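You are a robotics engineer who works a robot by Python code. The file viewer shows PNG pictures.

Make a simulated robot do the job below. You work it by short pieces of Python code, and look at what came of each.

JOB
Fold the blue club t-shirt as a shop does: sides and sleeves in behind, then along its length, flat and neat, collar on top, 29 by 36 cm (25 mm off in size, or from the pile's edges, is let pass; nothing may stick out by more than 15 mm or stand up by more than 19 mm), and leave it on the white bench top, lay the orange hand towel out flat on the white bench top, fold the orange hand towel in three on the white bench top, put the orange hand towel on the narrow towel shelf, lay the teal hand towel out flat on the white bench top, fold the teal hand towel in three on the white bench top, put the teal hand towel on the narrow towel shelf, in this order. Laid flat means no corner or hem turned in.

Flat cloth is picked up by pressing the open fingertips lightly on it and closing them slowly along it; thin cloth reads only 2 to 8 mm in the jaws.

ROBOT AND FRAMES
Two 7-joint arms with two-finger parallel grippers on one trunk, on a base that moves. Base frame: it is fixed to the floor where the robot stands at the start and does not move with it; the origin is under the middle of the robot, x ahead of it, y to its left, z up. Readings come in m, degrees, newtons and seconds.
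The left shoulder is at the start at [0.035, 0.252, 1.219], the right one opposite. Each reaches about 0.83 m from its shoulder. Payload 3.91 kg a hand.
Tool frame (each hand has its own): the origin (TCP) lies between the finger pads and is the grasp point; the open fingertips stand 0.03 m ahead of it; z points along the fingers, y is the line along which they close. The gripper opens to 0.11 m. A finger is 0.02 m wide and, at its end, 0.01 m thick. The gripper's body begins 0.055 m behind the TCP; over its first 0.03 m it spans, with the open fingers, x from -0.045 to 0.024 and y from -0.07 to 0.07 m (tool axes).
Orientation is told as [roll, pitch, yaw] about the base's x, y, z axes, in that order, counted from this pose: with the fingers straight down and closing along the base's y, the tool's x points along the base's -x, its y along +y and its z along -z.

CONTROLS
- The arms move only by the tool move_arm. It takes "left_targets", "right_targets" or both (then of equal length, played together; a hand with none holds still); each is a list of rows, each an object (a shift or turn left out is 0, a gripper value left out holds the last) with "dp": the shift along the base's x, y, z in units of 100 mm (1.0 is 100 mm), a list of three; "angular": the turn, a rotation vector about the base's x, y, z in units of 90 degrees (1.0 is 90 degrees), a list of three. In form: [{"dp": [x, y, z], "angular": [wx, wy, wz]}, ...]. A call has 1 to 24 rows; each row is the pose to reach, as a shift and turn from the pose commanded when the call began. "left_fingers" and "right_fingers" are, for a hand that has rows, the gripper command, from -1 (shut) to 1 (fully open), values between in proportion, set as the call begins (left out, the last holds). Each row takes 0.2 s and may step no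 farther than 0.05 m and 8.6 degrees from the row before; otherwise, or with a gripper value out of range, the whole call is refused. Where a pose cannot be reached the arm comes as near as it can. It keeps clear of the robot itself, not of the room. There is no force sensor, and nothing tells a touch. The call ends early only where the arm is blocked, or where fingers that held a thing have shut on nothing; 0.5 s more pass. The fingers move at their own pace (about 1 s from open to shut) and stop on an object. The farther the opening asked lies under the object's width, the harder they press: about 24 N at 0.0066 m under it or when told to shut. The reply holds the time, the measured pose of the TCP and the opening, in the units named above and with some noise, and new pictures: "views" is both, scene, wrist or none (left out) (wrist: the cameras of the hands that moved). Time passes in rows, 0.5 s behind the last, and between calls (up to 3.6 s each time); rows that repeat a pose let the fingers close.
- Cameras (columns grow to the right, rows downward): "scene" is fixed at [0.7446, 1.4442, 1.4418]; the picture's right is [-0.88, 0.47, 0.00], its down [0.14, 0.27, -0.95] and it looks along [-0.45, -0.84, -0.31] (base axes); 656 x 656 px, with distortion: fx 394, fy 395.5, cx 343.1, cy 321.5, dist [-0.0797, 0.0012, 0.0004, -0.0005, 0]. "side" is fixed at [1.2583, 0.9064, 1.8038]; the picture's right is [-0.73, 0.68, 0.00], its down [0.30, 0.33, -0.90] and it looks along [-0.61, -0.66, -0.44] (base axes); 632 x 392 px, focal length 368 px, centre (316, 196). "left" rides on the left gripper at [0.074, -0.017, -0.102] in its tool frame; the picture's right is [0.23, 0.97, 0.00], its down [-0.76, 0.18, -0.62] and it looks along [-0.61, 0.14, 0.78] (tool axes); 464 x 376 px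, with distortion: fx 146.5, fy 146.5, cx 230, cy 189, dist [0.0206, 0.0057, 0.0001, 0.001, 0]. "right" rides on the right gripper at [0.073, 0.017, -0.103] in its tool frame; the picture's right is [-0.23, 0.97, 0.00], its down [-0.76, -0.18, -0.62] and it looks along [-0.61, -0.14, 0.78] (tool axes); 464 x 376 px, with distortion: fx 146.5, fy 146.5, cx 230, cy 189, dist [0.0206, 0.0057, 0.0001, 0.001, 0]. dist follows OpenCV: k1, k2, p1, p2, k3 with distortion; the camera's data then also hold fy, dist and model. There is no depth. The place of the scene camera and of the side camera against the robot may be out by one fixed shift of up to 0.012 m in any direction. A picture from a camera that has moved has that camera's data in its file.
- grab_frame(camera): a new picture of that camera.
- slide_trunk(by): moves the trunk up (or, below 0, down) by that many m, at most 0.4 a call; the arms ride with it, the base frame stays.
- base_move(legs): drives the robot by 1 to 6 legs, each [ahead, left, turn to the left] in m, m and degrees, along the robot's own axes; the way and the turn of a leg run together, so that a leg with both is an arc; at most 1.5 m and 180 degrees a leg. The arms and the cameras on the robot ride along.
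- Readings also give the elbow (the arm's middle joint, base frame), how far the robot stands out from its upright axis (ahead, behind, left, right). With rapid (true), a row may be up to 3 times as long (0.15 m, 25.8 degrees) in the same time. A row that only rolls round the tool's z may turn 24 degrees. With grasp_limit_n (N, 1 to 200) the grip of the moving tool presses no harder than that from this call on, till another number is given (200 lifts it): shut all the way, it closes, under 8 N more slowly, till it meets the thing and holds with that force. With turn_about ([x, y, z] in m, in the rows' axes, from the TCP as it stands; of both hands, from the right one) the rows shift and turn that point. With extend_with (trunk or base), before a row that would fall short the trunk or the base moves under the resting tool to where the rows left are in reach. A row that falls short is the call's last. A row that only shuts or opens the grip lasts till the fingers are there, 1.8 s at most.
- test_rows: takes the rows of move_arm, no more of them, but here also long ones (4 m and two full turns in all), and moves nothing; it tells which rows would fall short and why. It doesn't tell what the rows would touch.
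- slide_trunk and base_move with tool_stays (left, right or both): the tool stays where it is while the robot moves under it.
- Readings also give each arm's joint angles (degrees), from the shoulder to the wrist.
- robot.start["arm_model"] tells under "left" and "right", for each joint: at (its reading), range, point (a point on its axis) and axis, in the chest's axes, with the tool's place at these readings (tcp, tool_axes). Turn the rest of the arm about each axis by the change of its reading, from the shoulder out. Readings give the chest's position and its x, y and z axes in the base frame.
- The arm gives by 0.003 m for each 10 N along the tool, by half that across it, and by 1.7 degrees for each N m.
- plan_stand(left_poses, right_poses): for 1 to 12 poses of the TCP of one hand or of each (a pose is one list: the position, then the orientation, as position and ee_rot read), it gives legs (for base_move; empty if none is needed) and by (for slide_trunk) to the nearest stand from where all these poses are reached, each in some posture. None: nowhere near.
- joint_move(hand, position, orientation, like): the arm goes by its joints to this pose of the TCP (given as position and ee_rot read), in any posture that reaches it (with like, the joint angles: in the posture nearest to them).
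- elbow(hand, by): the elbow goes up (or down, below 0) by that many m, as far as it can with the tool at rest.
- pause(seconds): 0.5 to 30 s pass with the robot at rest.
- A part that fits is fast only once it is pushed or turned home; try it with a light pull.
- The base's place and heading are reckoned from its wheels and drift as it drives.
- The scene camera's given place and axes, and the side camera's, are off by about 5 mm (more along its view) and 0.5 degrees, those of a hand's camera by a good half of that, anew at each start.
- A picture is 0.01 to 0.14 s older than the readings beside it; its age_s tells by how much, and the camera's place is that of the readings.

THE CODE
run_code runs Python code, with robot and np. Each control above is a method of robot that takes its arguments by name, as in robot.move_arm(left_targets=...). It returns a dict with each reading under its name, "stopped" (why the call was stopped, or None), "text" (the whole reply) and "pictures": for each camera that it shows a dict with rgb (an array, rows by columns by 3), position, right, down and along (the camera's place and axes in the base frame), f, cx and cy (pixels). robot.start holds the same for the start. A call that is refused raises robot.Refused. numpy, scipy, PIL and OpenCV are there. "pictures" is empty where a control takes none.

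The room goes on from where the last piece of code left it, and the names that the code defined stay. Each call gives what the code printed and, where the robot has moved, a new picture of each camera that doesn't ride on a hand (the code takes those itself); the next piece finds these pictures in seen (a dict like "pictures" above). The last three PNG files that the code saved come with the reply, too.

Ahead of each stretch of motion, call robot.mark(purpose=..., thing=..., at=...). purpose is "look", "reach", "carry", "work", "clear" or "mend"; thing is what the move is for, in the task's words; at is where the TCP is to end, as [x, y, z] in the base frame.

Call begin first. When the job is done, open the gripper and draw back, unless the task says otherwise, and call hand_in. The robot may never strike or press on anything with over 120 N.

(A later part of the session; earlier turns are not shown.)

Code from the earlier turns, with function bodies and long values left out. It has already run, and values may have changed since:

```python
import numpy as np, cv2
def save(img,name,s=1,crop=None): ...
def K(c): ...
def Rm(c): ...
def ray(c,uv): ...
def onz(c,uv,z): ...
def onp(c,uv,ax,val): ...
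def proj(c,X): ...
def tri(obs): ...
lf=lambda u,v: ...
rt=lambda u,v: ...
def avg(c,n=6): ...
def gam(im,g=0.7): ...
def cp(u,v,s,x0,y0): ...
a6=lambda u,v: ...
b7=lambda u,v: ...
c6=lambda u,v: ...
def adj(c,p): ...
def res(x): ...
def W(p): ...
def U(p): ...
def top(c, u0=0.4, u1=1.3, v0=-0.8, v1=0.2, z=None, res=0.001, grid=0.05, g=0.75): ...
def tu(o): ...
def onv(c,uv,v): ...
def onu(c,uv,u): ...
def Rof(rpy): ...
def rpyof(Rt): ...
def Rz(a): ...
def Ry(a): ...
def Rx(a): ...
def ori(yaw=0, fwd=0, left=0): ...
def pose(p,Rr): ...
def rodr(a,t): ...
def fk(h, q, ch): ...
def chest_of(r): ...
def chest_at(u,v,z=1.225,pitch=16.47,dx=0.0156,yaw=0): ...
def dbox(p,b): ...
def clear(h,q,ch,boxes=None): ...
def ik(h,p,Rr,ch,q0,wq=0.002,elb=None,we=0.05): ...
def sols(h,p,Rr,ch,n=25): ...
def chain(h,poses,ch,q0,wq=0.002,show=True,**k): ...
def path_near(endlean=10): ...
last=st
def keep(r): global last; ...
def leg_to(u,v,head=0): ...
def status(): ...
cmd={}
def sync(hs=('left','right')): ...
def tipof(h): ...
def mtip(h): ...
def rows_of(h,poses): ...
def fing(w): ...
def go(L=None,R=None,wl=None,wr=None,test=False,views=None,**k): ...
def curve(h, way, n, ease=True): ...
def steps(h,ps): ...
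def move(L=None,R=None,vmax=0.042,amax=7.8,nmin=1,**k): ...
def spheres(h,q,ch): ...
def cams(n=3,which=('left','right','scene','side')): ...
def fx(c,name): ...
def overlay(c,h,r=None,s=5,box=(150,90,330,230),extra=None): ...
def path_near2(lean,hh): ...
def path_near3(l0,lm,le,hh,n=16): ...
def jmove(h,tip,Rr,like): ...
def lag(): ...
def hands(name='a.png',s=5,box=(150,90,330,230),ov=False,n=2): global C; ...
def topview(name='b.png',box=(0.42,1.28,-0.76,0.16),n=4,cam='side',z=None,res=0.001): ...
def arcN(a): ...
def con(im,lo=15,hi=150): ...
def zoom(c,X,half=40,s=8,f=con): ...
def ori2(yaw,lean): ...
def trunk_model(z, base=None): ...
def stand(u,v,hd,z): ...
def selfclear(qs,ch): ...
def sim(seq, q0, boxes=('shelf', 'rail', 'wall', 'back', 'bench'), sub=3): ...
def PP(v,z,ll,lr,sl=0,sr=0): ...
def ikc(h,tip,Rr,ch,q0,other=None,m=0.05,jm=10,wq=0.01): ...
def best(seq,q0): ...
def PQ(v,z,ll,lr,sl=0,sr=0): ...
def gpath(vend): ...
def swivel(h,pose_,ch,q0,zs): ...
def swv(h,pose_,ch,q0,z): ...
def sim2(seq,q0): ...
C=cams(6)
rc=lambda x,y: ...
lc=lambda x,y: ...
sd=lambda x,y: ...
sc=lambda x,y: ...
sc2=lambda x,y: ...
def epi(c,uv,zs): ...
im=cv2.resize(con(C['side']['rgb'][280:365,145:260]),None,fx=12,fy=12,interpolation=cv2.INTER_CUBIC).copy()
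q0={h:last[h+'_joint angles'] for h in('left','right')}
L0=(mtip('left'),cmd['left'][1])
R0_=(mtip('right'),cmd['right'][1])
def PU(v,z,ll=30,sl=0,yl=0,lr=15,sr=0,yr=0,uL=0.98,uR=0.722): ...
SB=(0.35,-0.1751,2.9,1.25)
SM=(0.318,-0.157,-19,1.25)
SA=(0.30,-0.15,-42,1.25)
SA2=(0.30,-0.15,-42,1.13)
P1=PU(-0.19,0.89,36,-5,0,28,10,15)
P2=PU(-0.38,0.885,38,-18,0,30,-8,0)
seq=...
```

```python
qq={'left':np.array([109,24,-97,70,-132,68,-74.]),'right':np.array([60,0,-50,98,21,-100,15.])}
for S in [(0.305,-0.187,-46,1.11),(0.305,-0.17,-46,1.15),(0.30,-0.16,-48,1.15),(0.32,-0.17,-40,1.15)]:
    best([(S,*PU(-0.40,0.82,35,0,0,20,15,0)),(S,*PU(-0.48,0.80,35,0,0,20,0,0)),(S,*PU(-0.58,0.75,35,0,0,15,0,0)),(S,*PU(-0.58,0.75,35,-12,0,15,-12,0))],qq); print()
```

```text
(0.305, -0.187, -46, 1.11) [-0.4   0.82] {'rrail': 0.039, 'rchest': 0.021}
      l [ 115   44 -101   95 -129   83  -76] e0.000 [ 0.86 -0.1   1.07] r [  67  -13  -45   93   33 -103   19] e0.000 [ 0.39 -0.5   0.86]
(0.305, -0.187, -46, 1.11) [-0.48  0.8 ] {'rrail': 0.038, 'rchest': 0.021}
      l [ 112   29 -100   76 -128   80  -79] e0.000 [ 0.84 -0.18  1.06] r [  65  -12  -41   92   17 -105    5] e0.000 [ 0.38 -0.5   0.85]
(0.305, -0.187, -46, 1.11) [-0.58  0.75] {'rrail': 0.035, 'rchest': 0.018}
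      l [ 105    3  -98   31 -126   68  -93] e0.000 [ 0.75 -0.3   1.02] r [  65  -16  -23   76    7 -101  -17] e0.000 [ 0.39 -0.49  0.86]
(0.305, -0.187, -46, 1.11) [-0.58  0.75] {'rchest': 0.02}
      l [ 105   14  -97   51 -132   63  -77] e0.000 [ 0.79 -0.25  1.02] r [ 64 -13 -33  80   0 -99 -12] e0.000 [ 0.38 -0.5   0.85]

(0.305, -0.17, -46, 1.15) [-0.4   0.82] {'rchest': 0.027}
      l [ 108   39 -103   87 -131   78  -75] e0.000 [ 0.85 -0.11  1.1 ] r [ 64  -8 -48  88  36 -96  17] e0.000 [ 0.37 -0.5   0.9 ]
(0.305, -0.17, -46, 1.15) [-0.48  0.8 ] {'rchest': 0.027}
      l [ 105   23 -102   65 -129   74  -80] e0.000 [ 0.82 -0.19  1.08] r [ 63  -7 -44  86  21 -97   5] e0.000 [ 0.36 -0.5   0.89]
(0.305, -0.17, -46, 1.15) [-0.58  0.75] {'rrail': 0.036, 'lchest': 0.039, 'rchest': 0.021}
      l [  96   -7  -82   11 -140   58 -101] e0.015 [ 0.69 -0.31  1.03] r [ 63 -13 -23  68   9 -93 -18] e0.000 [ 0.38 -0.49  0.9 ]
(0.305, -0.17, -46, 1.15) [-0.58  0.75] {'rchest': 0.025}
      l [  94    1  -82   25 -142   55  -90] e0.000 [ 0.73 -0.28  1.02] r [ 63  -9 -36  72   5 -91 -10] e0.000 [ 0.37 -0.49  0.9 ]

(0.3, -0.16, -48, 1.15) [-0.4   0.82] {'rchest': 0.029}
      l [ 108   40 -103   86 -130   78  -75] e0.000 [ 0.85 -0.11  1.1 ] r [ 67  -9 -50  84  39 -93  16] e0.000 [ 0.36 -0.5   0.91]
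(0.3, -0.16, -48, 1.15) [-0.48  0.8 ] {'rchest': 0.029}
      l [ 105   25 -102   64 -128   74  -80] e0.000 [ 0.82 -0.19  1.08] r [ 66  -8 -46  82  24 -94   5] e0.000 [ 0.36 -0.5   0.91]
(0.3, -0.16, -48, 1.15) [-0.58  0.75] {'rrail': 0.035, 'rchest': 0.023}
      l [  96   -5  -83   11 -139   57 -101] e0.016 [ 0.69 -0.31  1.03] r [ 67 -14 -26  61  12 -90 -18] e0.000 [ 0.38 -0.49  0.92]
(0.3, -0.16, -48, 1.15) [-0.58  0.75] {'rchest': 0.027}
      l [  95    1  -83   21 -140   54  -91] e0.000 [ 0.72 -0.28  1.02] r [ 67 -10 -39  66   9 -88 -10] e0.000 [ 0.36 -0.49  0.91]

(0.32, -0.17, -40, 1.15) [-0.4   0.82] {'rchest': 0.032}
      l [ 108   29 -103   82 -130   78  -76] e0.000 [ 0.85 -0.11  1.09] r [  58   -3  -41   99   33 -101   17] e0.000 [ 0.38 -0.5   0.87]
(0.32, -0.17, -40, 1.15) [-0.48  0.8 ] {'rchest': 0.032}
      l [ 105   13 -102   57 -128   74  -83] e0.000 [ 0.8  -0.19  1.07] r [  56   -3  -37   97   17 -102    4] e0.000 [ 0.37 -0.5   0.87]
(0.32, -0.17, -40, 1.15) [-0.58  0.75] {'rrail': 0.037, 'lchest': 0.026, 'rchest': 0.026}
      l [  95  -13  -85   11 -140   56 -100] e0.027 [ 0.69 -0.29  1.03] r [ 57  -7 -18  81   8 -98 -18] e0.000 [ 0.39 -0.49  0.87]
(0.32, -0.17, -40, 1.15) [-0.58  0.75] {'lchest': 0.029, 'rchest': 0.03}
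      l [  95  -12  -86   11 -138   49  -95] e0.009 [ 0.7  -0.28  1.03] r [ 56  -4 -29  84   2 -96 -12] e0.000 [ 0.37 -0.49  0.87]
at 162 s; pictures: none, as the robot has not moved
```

```python
def pile(t,zl,zr,lean=25):
    th=92.5*(1-t); c=np.array([0.86,-0.095])*(1-t)+np.array([1.0,-0.18])*t
    a=np.array([np.cos(np.radians(th)),np.sin(np.radians(th))]); b=np.array([-a[1],a[0]])
    return ([*(c+0.075*a+0.10*b),zl],ori2(th,lean)),([*(c-0.115*a-0.10*b),zr],ori2(th,lean))
SBl=(0.35,-0.1751,2.9,1.11)
Rw=([0.90,-0.2,0.85],ori2(90,24)); Lw=([0.77,0.01,0.87],ori2(90,10))
seq=[(SB,L0,R0_),(SBl,L0,R0_),(SBl,*pile(0,0.80,0.80)),(SBl,*pile(0,0.76,0.76))]+[(SBl,*pile(t,0.76,0.76)) for t in(0.25,0.5,0.75,1)]
q=sim2(seq,q0)
def PB(u,z,lean,vc=-0.18,hw=0.135,yaw=0): return ([u,vc+hw,z],ori2(yaw,lean)),([u,vc-hw,z+0.002],ori2(-yaw,lean))
print()
SBm=(0.35,-0.1751,2.9,1.25); SN=(0.17,-0.15,0,1.25)
q=sim2([(SBl,*pile(1,0.76,0.76)),(SBl,*PB(1.12,0.83,35)),(SBl,*PB(1.155,0.77,42)),(SBl,*PB(1.0,0.88,30)),(SBl,*PB(0.88,0.90,20)),(SBm,*PB(0.88,0.90,20)),(SBm,*PB(0.75,0.88,10)),(SN,*PB(0.57,0.88,10)),(SN,*PB(0.51,0.75,0))],q)
```

```text
(0.35, -0.175, 2.9, 1.25) [0.8   0.074 0.9  ] {'rshelf': 0.029}
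       l [ 89  49 -95 101 -99  69 -41] e0.000 [0.58 0.32 1.19] r [  87   27 -102   88   86  -51  -25] e0.000 [ 0.69 -0.54  1.17]
(0.35, -0.175, 2.9, 1.11) [0.8   0.074 0.9  ] {'rshelf': 0.036}
       l [114  56 -81 117 -89  87 -33] e0.000 [0.6  0.35 1.09] r [114  35 -90 109  88 -67 -12] e0.000 [ 0.73 -0.58  1.07]
(0.35, -0.175, 2.9, 1.11) [ 0.757 -0.024  0.8  ] {}
       l [ 110   20  -98  109 -101  107    0] e0.000 [0.72 0.18 1.05] r [107  23 -87  69  98 -67 -48] e0.000 [ 0.75 -0.51  1.03]
(0.35, -0.175, 2.9, 1.11) [ 0.757 -0.024  0.76 ] {}
       l [ 107   20 -101  107 -106  104   -1] e0.000 [0.72 0.18 1.03] r [103  22 -88  66  97 -64 -51] e0.000 [ 0.74 -0.5   1.01]
(0.35, -0.175, 2.9, 1.11) [ 0.828 -0.011  0.76 ] {}
       l [ 111   21 -105  102 -113   96  -29] e0.000 [0.72 0.19 1.05] r [103  35 -90  86  85 -56 -18] e0.000 [ 0.72 -0.58  1.02]
(0.35, -0.175, 2.9, 1.11) [ 0.91  -0.014  0.76 ] {}
       l [ 114   20 -108   92 -118   83  -58] e0.000 [0.72 0.18 1.06] r [102  42 -91 101  66 -56  20] e0.000 [ 0.69 -0.61  1.02]
(0.35, -0.175, 2.9, 1.11) [ 0.995 -0.037  0.76 ] {}
       l [ 114   15 -108   75 -117   68  -90] e0.000 [0.73 0.15 1.06] r [ 98  42 -89 110  51 -67  54] e0.000 [ 0.69 -0.61  1.01]
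(0.35, -0.175, 2.9, 1.11) [ 1.075 -0.08   0.76 ] {}
       l [ 110    3 -102   45 -106   56 -133] e0.000 [0.73 0.08 1.04] r [ 96  35 -87 111  44 -82  81] e0.000 [ 0.71 -0.58  0.99]

(0.35, -0.175, 2.9, 1.11) [ 1.075 -0.08   0.76 ] {}
       l [ 110    3 -102   45 -106   56 -133] e0.000 [0.73 0.08 1.04] r [ 96  35 -87 111  44 -82  81] e0.000 [ 0.71 -0.58  0.99]
(0.35, -0.175, 2.9, 1.11) [ 1.12  -0.045  0.83 ] {}
       l [ 115    8 -102   48 -111   52 -131] e0.000 [0.74 0.11 1.07] r [106  21 -82  62  52 -63  50] e0.000 [ 0.75 -0.5   1.03]
(0.35, -0.175, 2.9, 1.11) [ 1.155 -0.045  0.77 ] {}
       l [ 106   -2 -103   25 -113   37 -138] e0.000 [0.73 0.05 1.02] r [101  15 -84  48  44 -48  51] e0.000 [ 0.75 -0.47  1.  ]
(0.35, -0.175, 2.9, 1.11) [ 1.    -0.045  0.88 ] {}
       l [ 125   24 -103   88 -113   66 -111] e0.000 [0.71 0.2  1.12] r [109  35 -81  96  55 -81  64] e0.000 [ 0.72 -0.58  1.05]
(0.35, -0.175, 2.9, 1.11) [ 0.88  -0.045  0.9  ] {}
       l [ 129   31 -101  110 -103   77 -102] e0.000 [0.69 0.24 1.15] r [111  41 -78 116  67 -93  75] e0.000 [ 0.71 -0.61  1.07]
(0.35, -0.175, 2.9, 1.25) [ 0.88  -0.045  0.9  ] {'rshelf': 0.009}
       l [ 101   23 -114   93 -113   60 -104] e0.000 [0.67 0.2  1.23] r [ 85  36 -93 100  56 -74  72] e0.000 [ 0.66 -0.58  1.17]
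(0.35, -0.175, 2.9, 1.25) [ 0.75  -0.045  0.88 ] {'rshelf': -0.005}
       l [ 100   29 -116  113 -113   66  -92] e0.000 [0.65 0.23 1.23] r [ 82  41 -95 119  58 -81  84] e0.000 [ 0.64 -0.61  1.15]
(0.17, -0.15, 0, 1.25) [ 0.57  -0.045  0.88 ] {'rshelf': -0.06, 'rrail': 0.015}
       l [ 100   28 -115  113 -113   67  -87] e0.000 [0.49 0.23 1.22] r [ 82  42 -95 118  59 -79  79] e0.000 [ 0.44 -0.6   1.16]
(0.17, -0.15, 0, 1.25) [ 0.51  -0.045  0.75 ] {'rshelf': -0.046, 'rrail': -0.037}
       l [  85   23 -121  102 -116   59  -89] e0.000 [0.49 0.21 1.14] r [  70   38 -101  106   55  -70   77] e0.000 [ 0.42 -0.58  1.09]
at 162 s; pictures: none, as the robot has not moved
```

```python
def pile(t,zl,zr,lean=25):
    th=92.5*(1-t); c=np.array([0.86,-0.095])*(1-t)+np.array([0.972,-0.112])*t
    a=np.array([np.cos(np.radians(th)),np.sin(np.radians(th))]); b=np.array([-a[1],a[0]])
    return ([*(c+0.07*a+0.105*b),zl],ori2(th,lean)),([*(c-0.115*a-0.105*b),zr],ori2(th,lean))
robot.mark(purpose='mend',thing='blue club t-shirt (turn the pile to redo the too short length fold)',at=list(W([0.86,-0.11,0.79])))
r=keep(robot.slide_trunk(by=-0.125,tool_stays='both')); sync(); status()
assert not r.get('stopped')
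q0={h:last[h+'_joint angles'] for h in('left','right')}
SBl=(0.35,-0.1751,2.9,chest_of(last)[0][2])
L0=(mtip('left'),cmd['left'][1]); R0_=(mtip('right'),cmd['right'][1])
seq=[(SBl,L0,R0_),(SBl,*pile(0,0.80,0.80)),(SBl,*pile(0,0.76,0.76))]+[(SBl,*pile(t,0.76,0.76)) for t in(0.25,0.5,0.75,1)]
q=sim2(seq,q0)
```

```text
t 164.4 base [ 0.35   -0.1751] 2.9 chest [ 0.3994 -0.1717  1.1211] pitch 28.9
left tip [0.8    0.0734 0.9005] rpy [-3.2  8.1 88.1] w 0.1099 [114.  56. -83. 117. -89.  86. -34.] elb [0.6  0.35 1.1 ] ('back', 0.374)
right tip [ 0.8357 -0.2007  0.8608] rpy [ -1.2 -22.   87.7] w 0.1003 [114.  35. -92. 108.  88. -65. -12.] elb [ 0.73 -0.57  1.09] ('shelf', 0.054)
(0.35, -0.175, 2.9, np.float64(1.121)) [0.8   0.073 0.901] {}
       l [113  56 -83 117 -89  85 -34] e0.000 [0.6  0.35 1.1 ] r [114  35 -93 108  88 -64 -12] e0.000 [ 0.73 -0.57  1.09]
(0.35, -0.175, 2.9, np.float64(1.121)) [ 0.752 -0.03   0.8  ] {}
       l [ 109   19 -100  109 -102  106    1] e0.000 [0.72 0.18 1.06] r [106  22 -88  66 100 -66 -50] e0.000 [ 0.75 -0.5   1.04]
(0.35, -0.175, 2.9, np.float64(1.121)) [ 0.752 -0.03   0.76 ] {}
       l [ 106   18 -103  106 -106  102    0] e0.000 [0.71 0.17 1.04] r [102  20 -89  62  99 -63 -53] e0.000 [ 0.74 -0.49  1.02]
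(0.35, -0.175, 2.9, np.float64(1.121)) [0.814 0.003 0.76 ] {}
       l [ 110   23 -108  104 -114   94  -27] e0.000 [0.71 0.2  1.06] r [102  32 -93  84  85 -54 -16] e0.000 [ 0.72 -0.56  1.03]
(0.35, -0.175, 2.9, np.float64(1.121)) [0.889 0.02  0.76 ] {}
       l [ 114   25 -111   98 -120   81  -56] e0.000 [0.71 0.21 1.08] r [101  38 -93 100  63 -56  25] e0.000 [ 0.7  -0.59  1.03]
(0.35, -0.175, 2.9, np.float64(1.121)) [0.967 0.016 0.76 ] {}
       l [ 114   24 -111   85 -119   66  -87] e0.000 [0.71 0.21 1.08] r [ 97  35 -91 109  47 -70  60] e0.000 [ 0.71 -0.58  1.01]
(0.35, -0.175, 2.9, np.float64(1.121)) [ 1.042 -0.007  0.76 ] {}
       l [ 112   18 -108   64 -108   53 -125] e0.000 [0.72 0.17 1.07] r [ 94  25 -89 109  41 -87  88] e0.000 [ 0.72 -0.52  0.98]
at 164 s; pictures: scene, side
```

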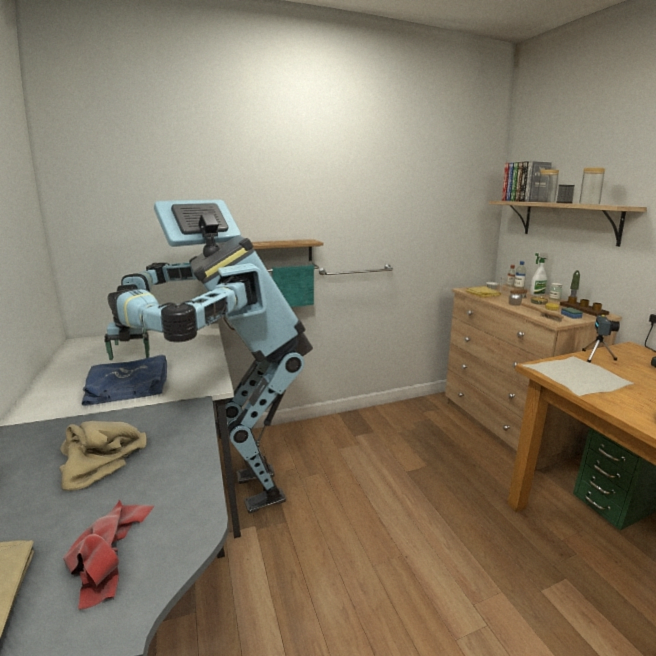

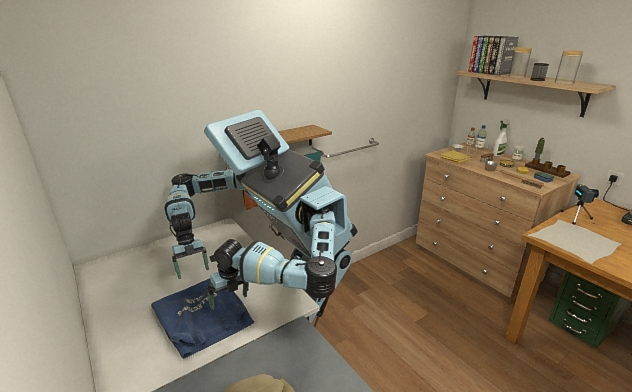

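```python
def pile(t,zl,zr):
    th=92.5*(1-t); c=np.array([0.86,-0.095])*(1-t)+np.array([0.972,-0.112])*t
    a=np.array([np.cos(np.radians(th)),np.sin(np.radians(th))]); b=np.array([-a[1],a[0]])
    return ([*(c+0.07*a+0.10*b),zl],ori2(th,21)),([*(c-0.115*a-0.105*b),zr],ori2(th,25))
A=pile(0,0.80,0.795); B=pile(0,0.768,0.766); D=pile(0,0.755,0.754)
pl=move(L=[A[0],B[0]],R=[A[1],B[1]],plan=True)
ch=chest_of(last); ql=chain('left',pl['left'],ch,last['left_joint angles'],show=False); print(np.array(ql)[:,5].round())
r=go(pl['left']+[pile(0,0.761,0.76)[0],D[0],D[0]],pl['right']+[pile(0,0.761,0.76)[1],D[1],D[1]],wl=0.03,wr=0.03); status(); lag()
C=cams(2)
save(np.hstack([gam(C['left']['rgb']),gam(C['right']['rgb'])]),'b.png',2)
```

```text
[ 89.  93.  97. 100. 102.  99.]
t 167.1 base [ 0.35   -0.1751] 2.9 chest [ 0.3997 -0.1717  1.1194] pitch 29.0
left tip [ 0.7566 -0.0289  0.7545] rpy [  0.1 -21.3  92.3] w 0.03 [ 109.   20. -105.  107. -105.   96.   -1.] elb [0.72 0.18 1.05] ('back', 0.411)
right tip [ 0.9697 -0.205   0.7548] rpy [ -0.5 -25.3  92.8] w 0.0296 [103.  21. -89.  63.  98. -62. -53.] elb [ 0.74 -0.5   1.02] ('shelf', 0.055)
l cmd [ 0.757  -0.0294  0.755 ] meas [ 0.7566 -0.0289  0.7545] w 0.0300 | r cmd [ 0.9699 -0.2053  0.754 ] meas [ 0.9697 -0.205   0.7548] w 0.0296
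at 171 s; pictures: scene, side, b.png
```

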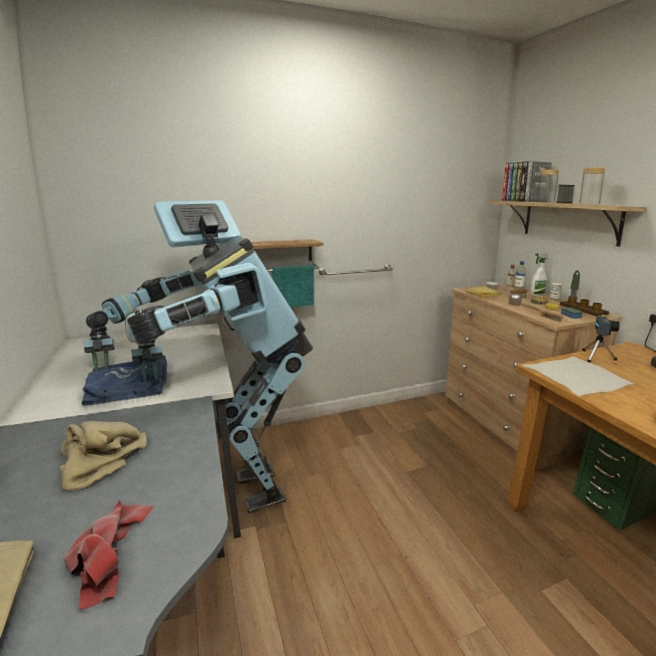

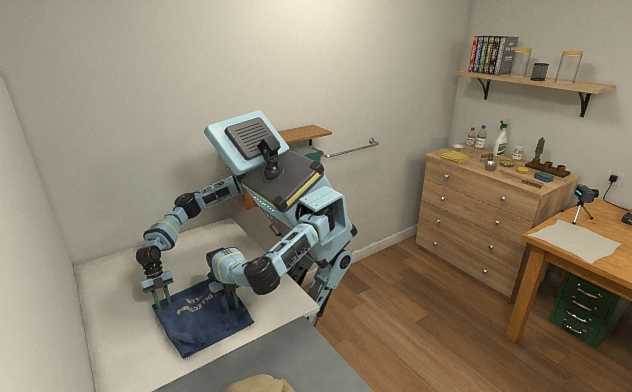

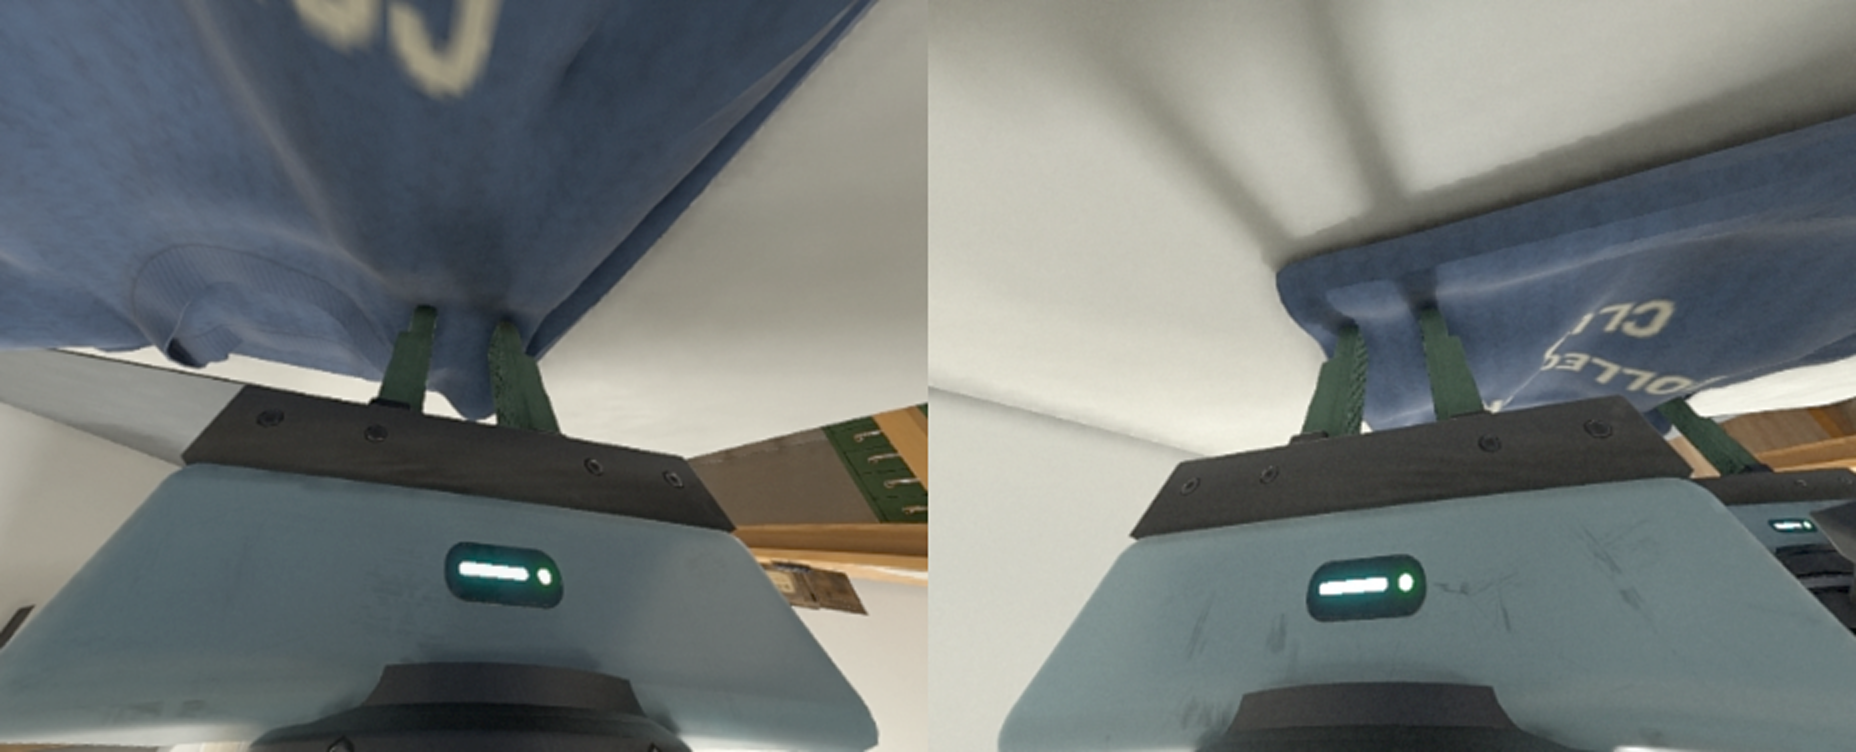

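```python
zl,zr=0.7495,0.752
P=[pile(0,zl,zr)]
r=go([p[0] for p in P],[p[1] for p in P]); lag()
if mtip('left')[2]-zl<0.0008: zl-=0.002
P=[pile(t,zl,zr) for t in (0.015,0.05,0.10,0.155,0.21,0.25)]
r=go([p[0] for p in P],[p[1] for p in P]); lag()
C=cams(2)
save(np.hstack([zoom(C['side'],[0.88,-0.1,0.76],half=70,s=6),zoom(C['scene'],[0.88,-0.1,0.76],half=70,s=6)]),'a.png')
save(np.hstack([gam(C['left']['rgb']),gam(C['right']['rgb'])]),'b.png',2)
```

```text
l cmd [ 0.757  -0.0294  0.7495] meas [ 0.7568 -0.0291  0.7503] w 0.0303 | r cmd [ 0.9699 -0.2053  0.752 ] meas [ 0.9698 -0.2046  0.7542] w 0.0296
l cmd [0.8191 0.0015 0.7495] meas [0.8186 0.0013 0.75  ] w 0.0300 | r cmd [ 0.9458 -0.2439  0.752 ] meas [ 0.9458 -0.2421  0.7539] w 0.0300
crop 125 240 6
crop 50 306 6
at 177 s; pictures: scene, side, a.png, b.png
```

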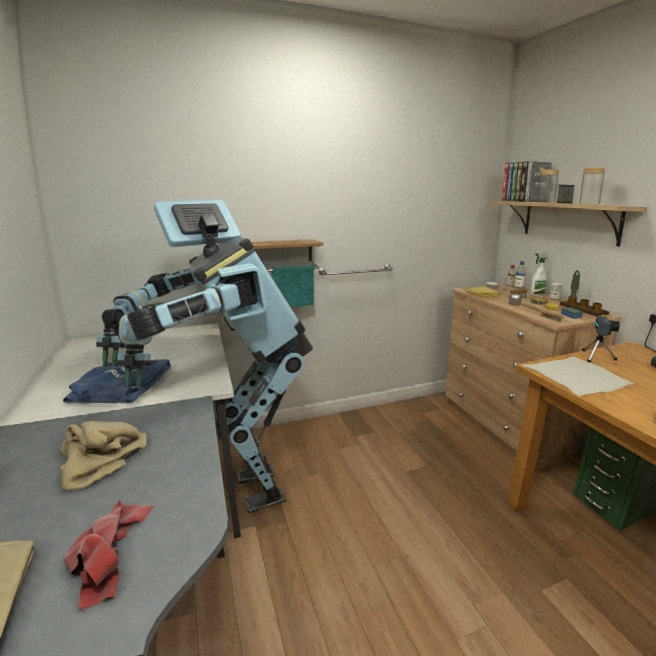

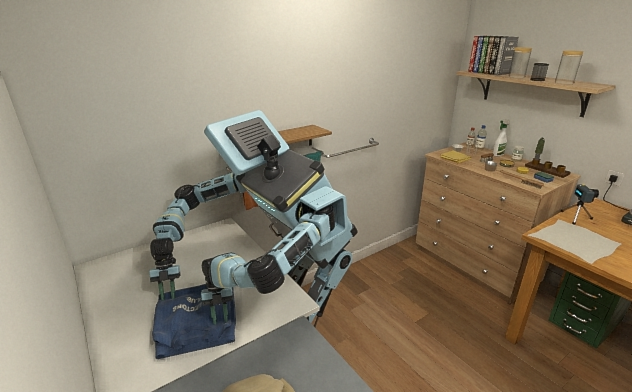

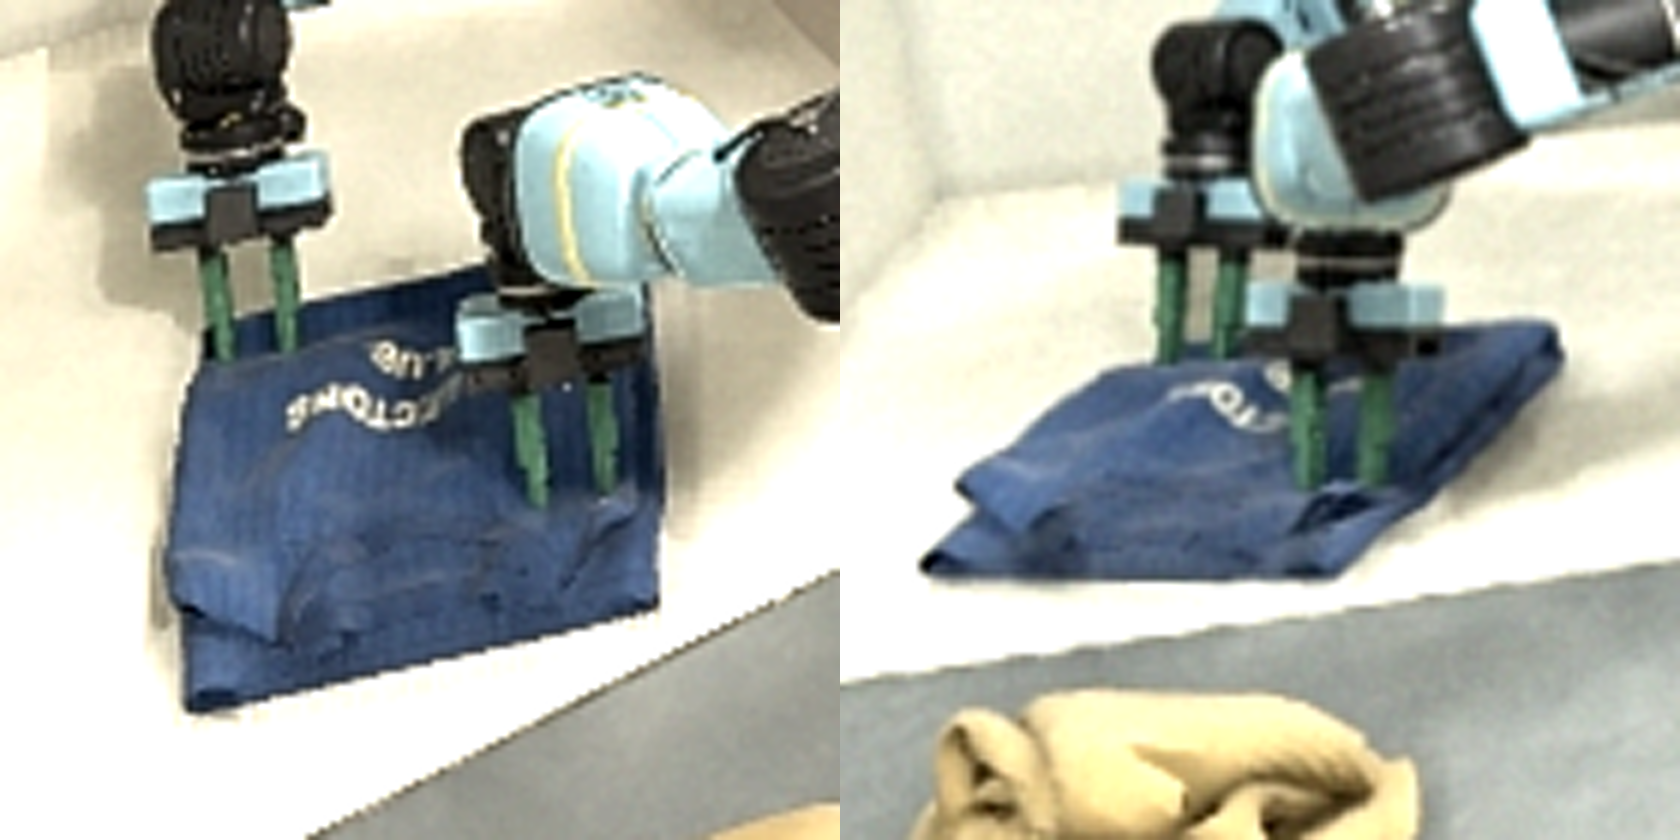

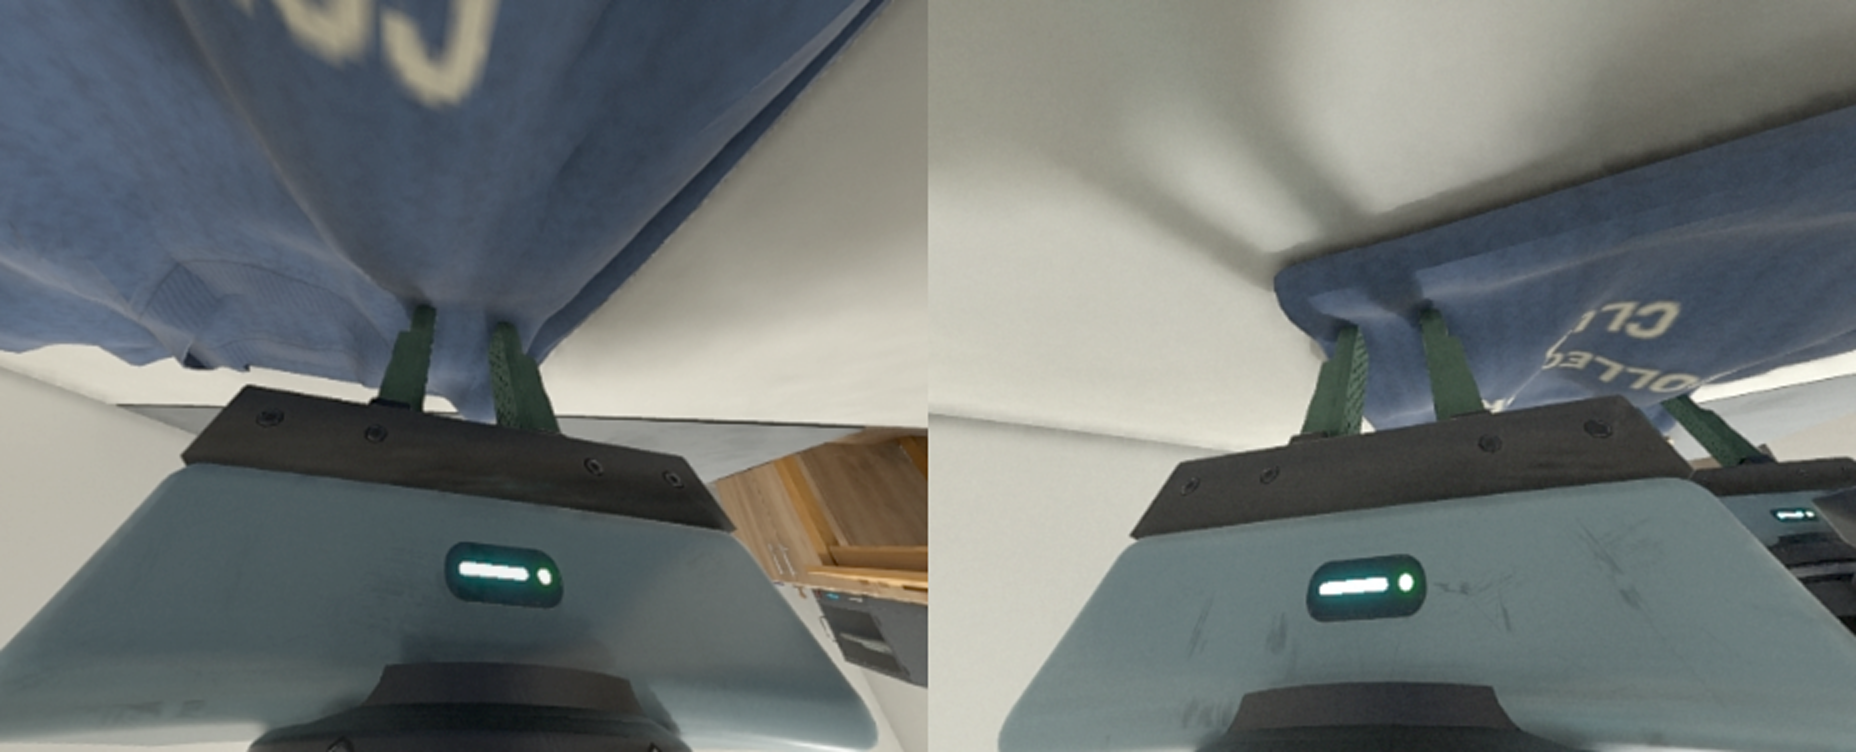

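```python
zl=0.7485
ts=[0.275,0.32]+list(np.linspace(0.38,0.93,10))+[0.975,1.0]
P=[pile(t,zl,zr) for t in ts]
r=go([p[0] for p in P],[p[1] for p in P]); lag()
assert not r.get('stopped')
# lift toward the shoulders (near one is now at +v, far one at -v)
La=([1.04,-0.005,0.79],ori2(0,22)); Lb=([1.06,0.015,0.845],ori2(-15,28))
Ra=([0.86,-0.217,0.80],ori2(0,25)); Rb=([0.97,-0.228,0.845],ori2(10,28)); Rc=([1.06,-0.232,0.855],ori2(15,30))
pl=move(L=[La,Lb],R=[Ra,Rb,Rc],plan=True)
ch=chest_of(last); ql=chain('left',pl['left'][::2],ch,last['left_joint angles']); qr=chain('right',pl['right'][::2],ch,last['right_joint angles'])
r=go(pl['left'],pl['right'],wl=0.03,wr=0.03); status()
C=cams(3)
save(np.hstack([zoom(C['side'],[0.98,-0.1,0.76],half=70,s=6),zoom(C['scene'],[0.98,-0.1,0.76],half=70,s=6)]),'a.png')
save(np.hstack([gam(C['left']['rgb']),gam(C['right']['rgb'])]),'b.png',2)
save(top(C['side'],0.72,1.25,-0.36,0.16,z=0.75,res=0.0006),'c.png')
```

```text
l cmd [ 1.042  -0.012   0.7485] meas [ 1.0411 -0.0118  0.7504] w 0.0300 | r cmd [ 0.857 -0.217  0.752] meas [ 0.8575 -0.2177  0.7538] w 0.0300
l [ 1.041 -0.01   0.76 ] [ 113.   16. -107.   60. -103.   55. -130.] 0.0 0.0 [0.72 0.16 1.07] ('back', 0.202)
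l [ 1.04  -0.006  0.787] [ 116.   18. -107.   64. -103.   57. -129.] 0.0 0.0 [0.72 0.17 1.08] ('back', 0.204)
l [1.043 0.001 0.813] [ 118.   21. -106.   68. -102.   56. -134.] 0.0 0.0 [0.72 0.19 1.1 ] ('back', 0.201)
l [1.051 0.009 0.833] [ 119.   24. -105.   69. -101.   54. -142.] 0.0 0.0 [0.71 0.21 1.1 ] ('back', 0.191)
l [1.06  0.015 0.845] [ 119.   25. -104.   68.  -99.   52. -149.] 0.0 0.0 [0.71 0.21 1.1 ] ('back', 0.181)
r [ 0.858 -0.217  0.776] [ 98.  25. -91. 110.  44. -87.  90.] 0.0 0.0 [ 0.73 -0.52  1.  ] ('shelf', 0.055)
r [ 0.874 -0.218  0.816] [102.  26. -88. 111.  48. -88.  85.] 0.0 0.0 [ 0.73 -0.53  1.02] ('shelf', 0.055)
r [ 0.947 -0.226  0.841] [106.  27. -86.  99.  53. -80.  69.] 0.0 0.0 [ 0.74 -0.53  1.04] ('shelf', 0.055)
r [ 1.012 -0.23   0.852] [107.  24. -84.  85.  56. -72.  55.] 0.0 0.0 [ 0.75 -0.52  1.05] ('shelf', 0.055)
r [ 1.06  -0.232  0.855] [108.  20. -83.  72.  59. -67.  44.] 0.0 0.0 [ 0.75 -0.49  1.05] ('shelf', 0.055)
t 187.9 base [ 0.35   -0.1752] 2.9 chest [ 0.3996 -0.1719  1.1191] pitch 29.1
left tip [1.0599 0.0151 0.8444] rpy [  0.  -28.1 -15.2] w 0.03 [ 119.   25. -104.   69.  -99.   52. -149.] elb [0.71 0.21 1.1 ] ('back', 0.182)
right tip [ 1.0598 -0.2315  0.8547] rpy [ -0.1 -29.8  15.2] w 0.03 [109.  20. -84.  72.  60. -67.  44.] elb [ 0.75 -0.49  1.05] ('shelf', 0.055)
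crop 99 251 6
crop 23 309 6
at 188 s; pictures: scene, side, a.png, b.png, c.png
```

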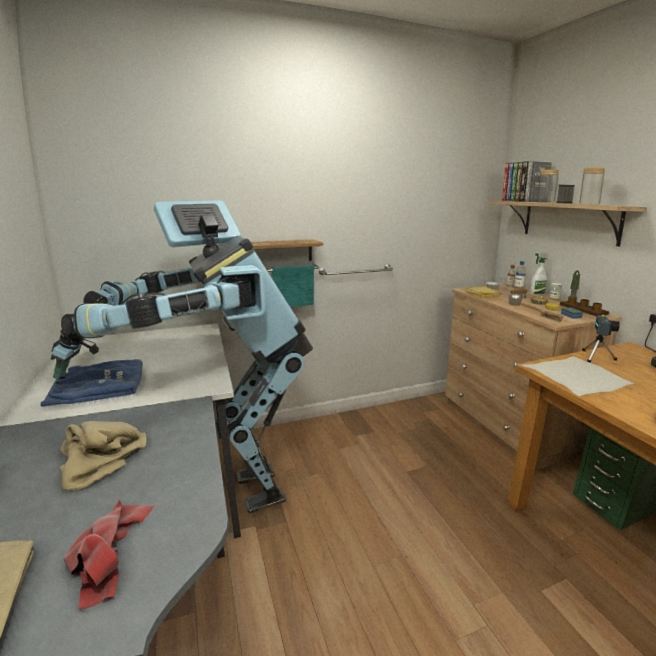

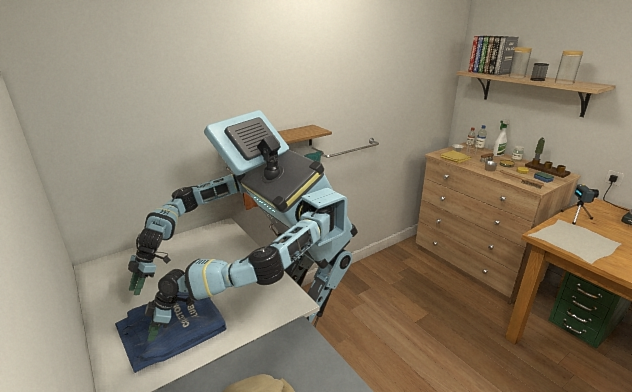

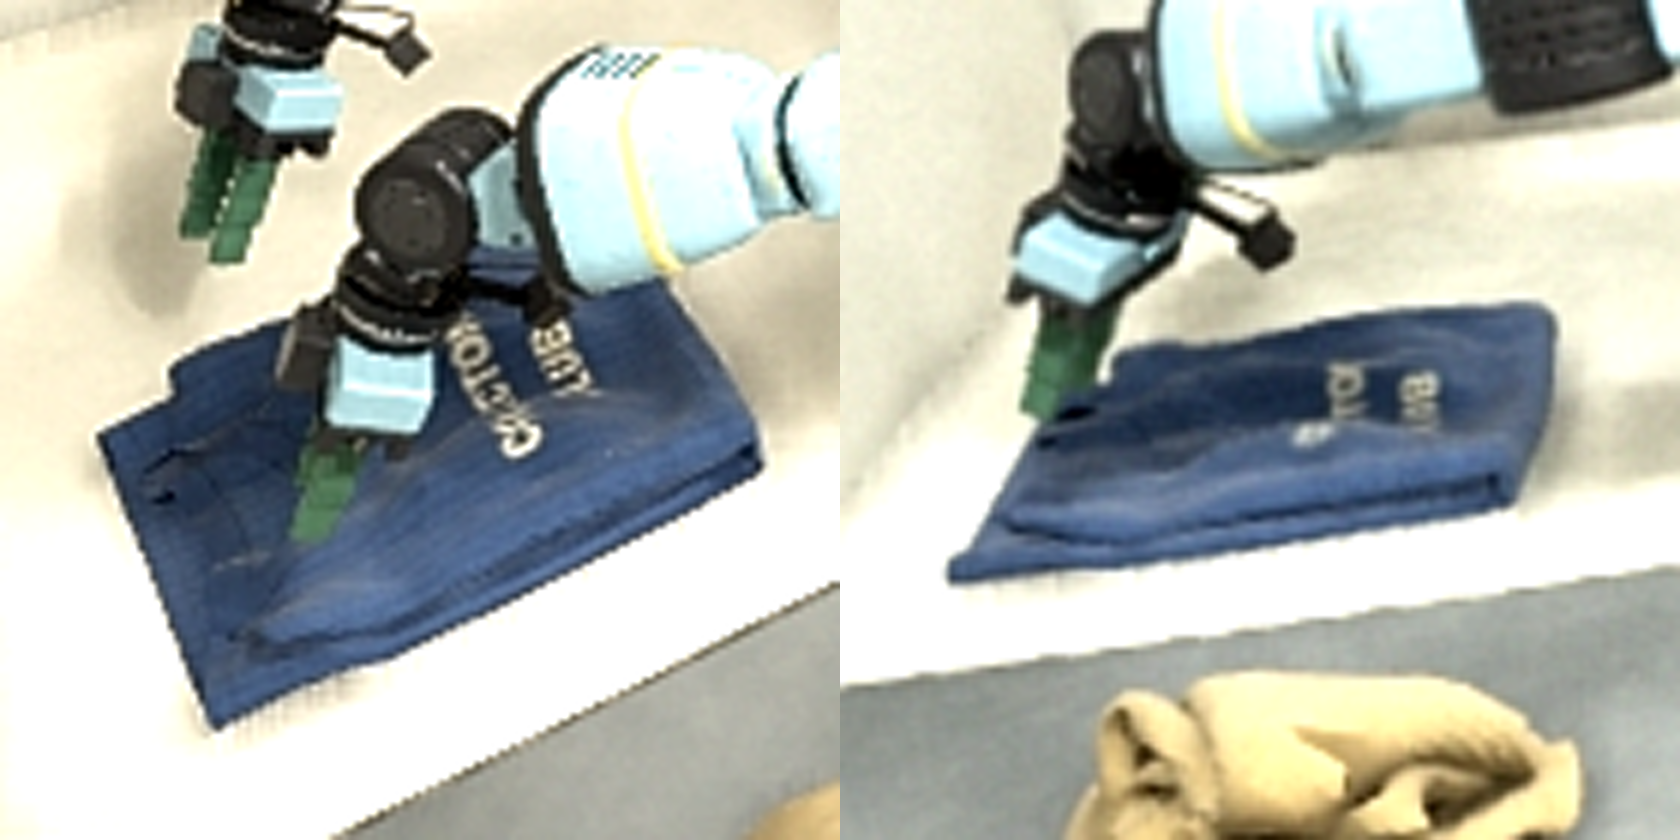

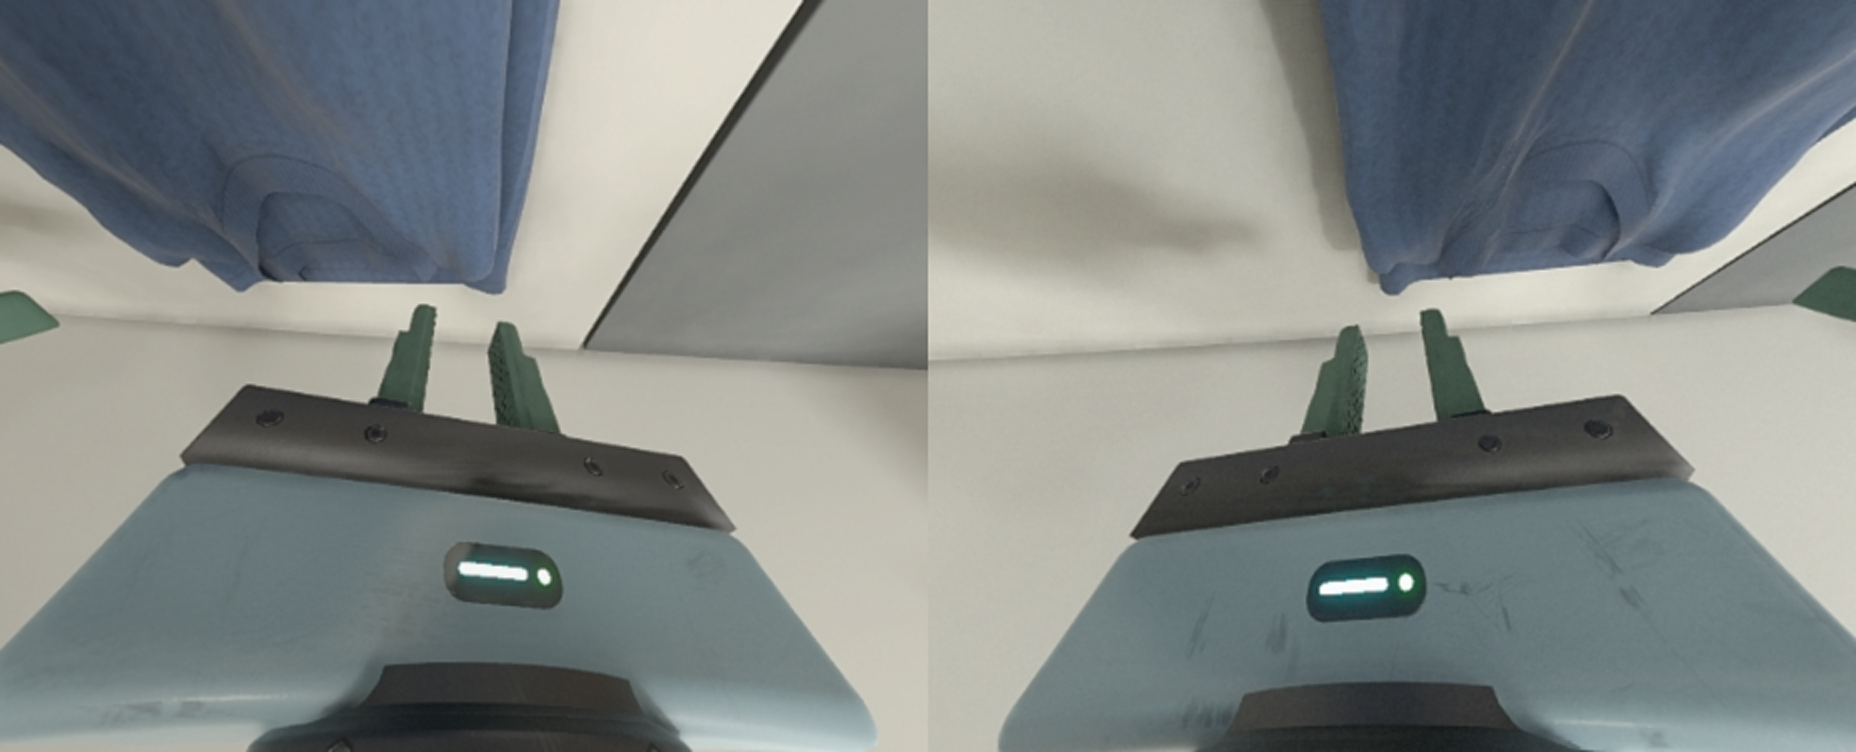

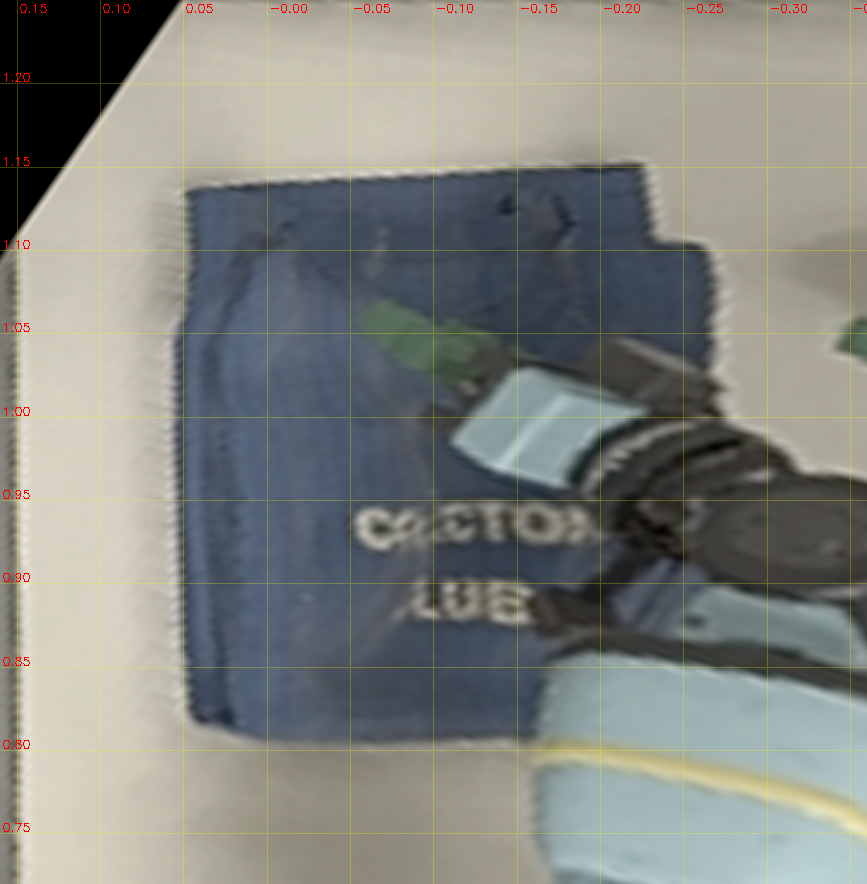

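```python
status()
a=cv2.resize(gam(C['left']['rgb'],0.6)[70:170,60:280],None,fx=7,fy=7,interpolation=cv2.INTER_CUBIC); b=cv2.resize(gam(C['right']['rgb'],0.6)[70:170,195:415],None,fx=7,fy=7,interpolation=cv2.INTER_CUBIC)
save(np.vstack([a,b]),'a.png')
sd=lambda x,y:(C['side'],cp(x,y,6,99,251)); sc=lambda x,y:(C['scene'],cp(x-840,y,6,23,309))
L_=lambda x,y:(C['left'],lf(x,y)); R_=lambda x,y:(C['right'],rt(x,y))
for n,o in dict(lcorner=[L_(485,279),R_(1693,251)],lcorner2=[L_(485,279),sd(250,642),sc(1005,515)],rcorner=[L_(178,266),sd(172,372)],rcorner2=[L_(178,266),sc(1117,355)],hemL=[L_(500,292),R_(1660,265),sd(215,727)],hemR=[L_(240,291),R_(1393,293),sd(98,435)],foldL=[sd(762,462),sc(1515,500)]).items(): print(n,*tu(o))
```

```text
t 187.9 base [ 0.35   -0.1752] 2.9 chest [ 0.3996 -0.1719  1.1191] pitch 29.1
left tip [1.0599 0.0151 0.8444] rpy [  0.  -28.1 -15.2] w 0.03 [ 119.   25. -104.   69.  -99.   52. -149.] elb [0.71 0.21 1.1 ] ('back', 0.182)
right tip [ 1.0598 -0.2315  0.8547] rpy [ -0.1 -29.8  15.2] w 0.03 [109.  20. -84.  72.  60. -67.  44.] elb [ 0.75 -0.49  1.05] ('shelf', 0.055)
lcorner [1.1022 0.0242 0.7717] [0.001, 0.001]
lcorner2 [1.1044 0.0223 0.7728] [0.0038, 0.0032, 0.0023]
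rcorner [ 1.1026 -0.2266  0.7724] [0.0009, 0.0009]
rcorner2 [ 1.0991 -0.2201  0.7758] [0.0005, 0.0005]
hemL [1.1372 0.0404 0.7507] [0.0039, 0.003, 0.0049]
hemR [ 1.1497 -0.2155  0.7568] [0.0017, 0.0009, 0.0012]
foldL [0.8134 0.0318 0.7438] [0.0007, 0.0007]
at 188 s; pictures: a.png
```

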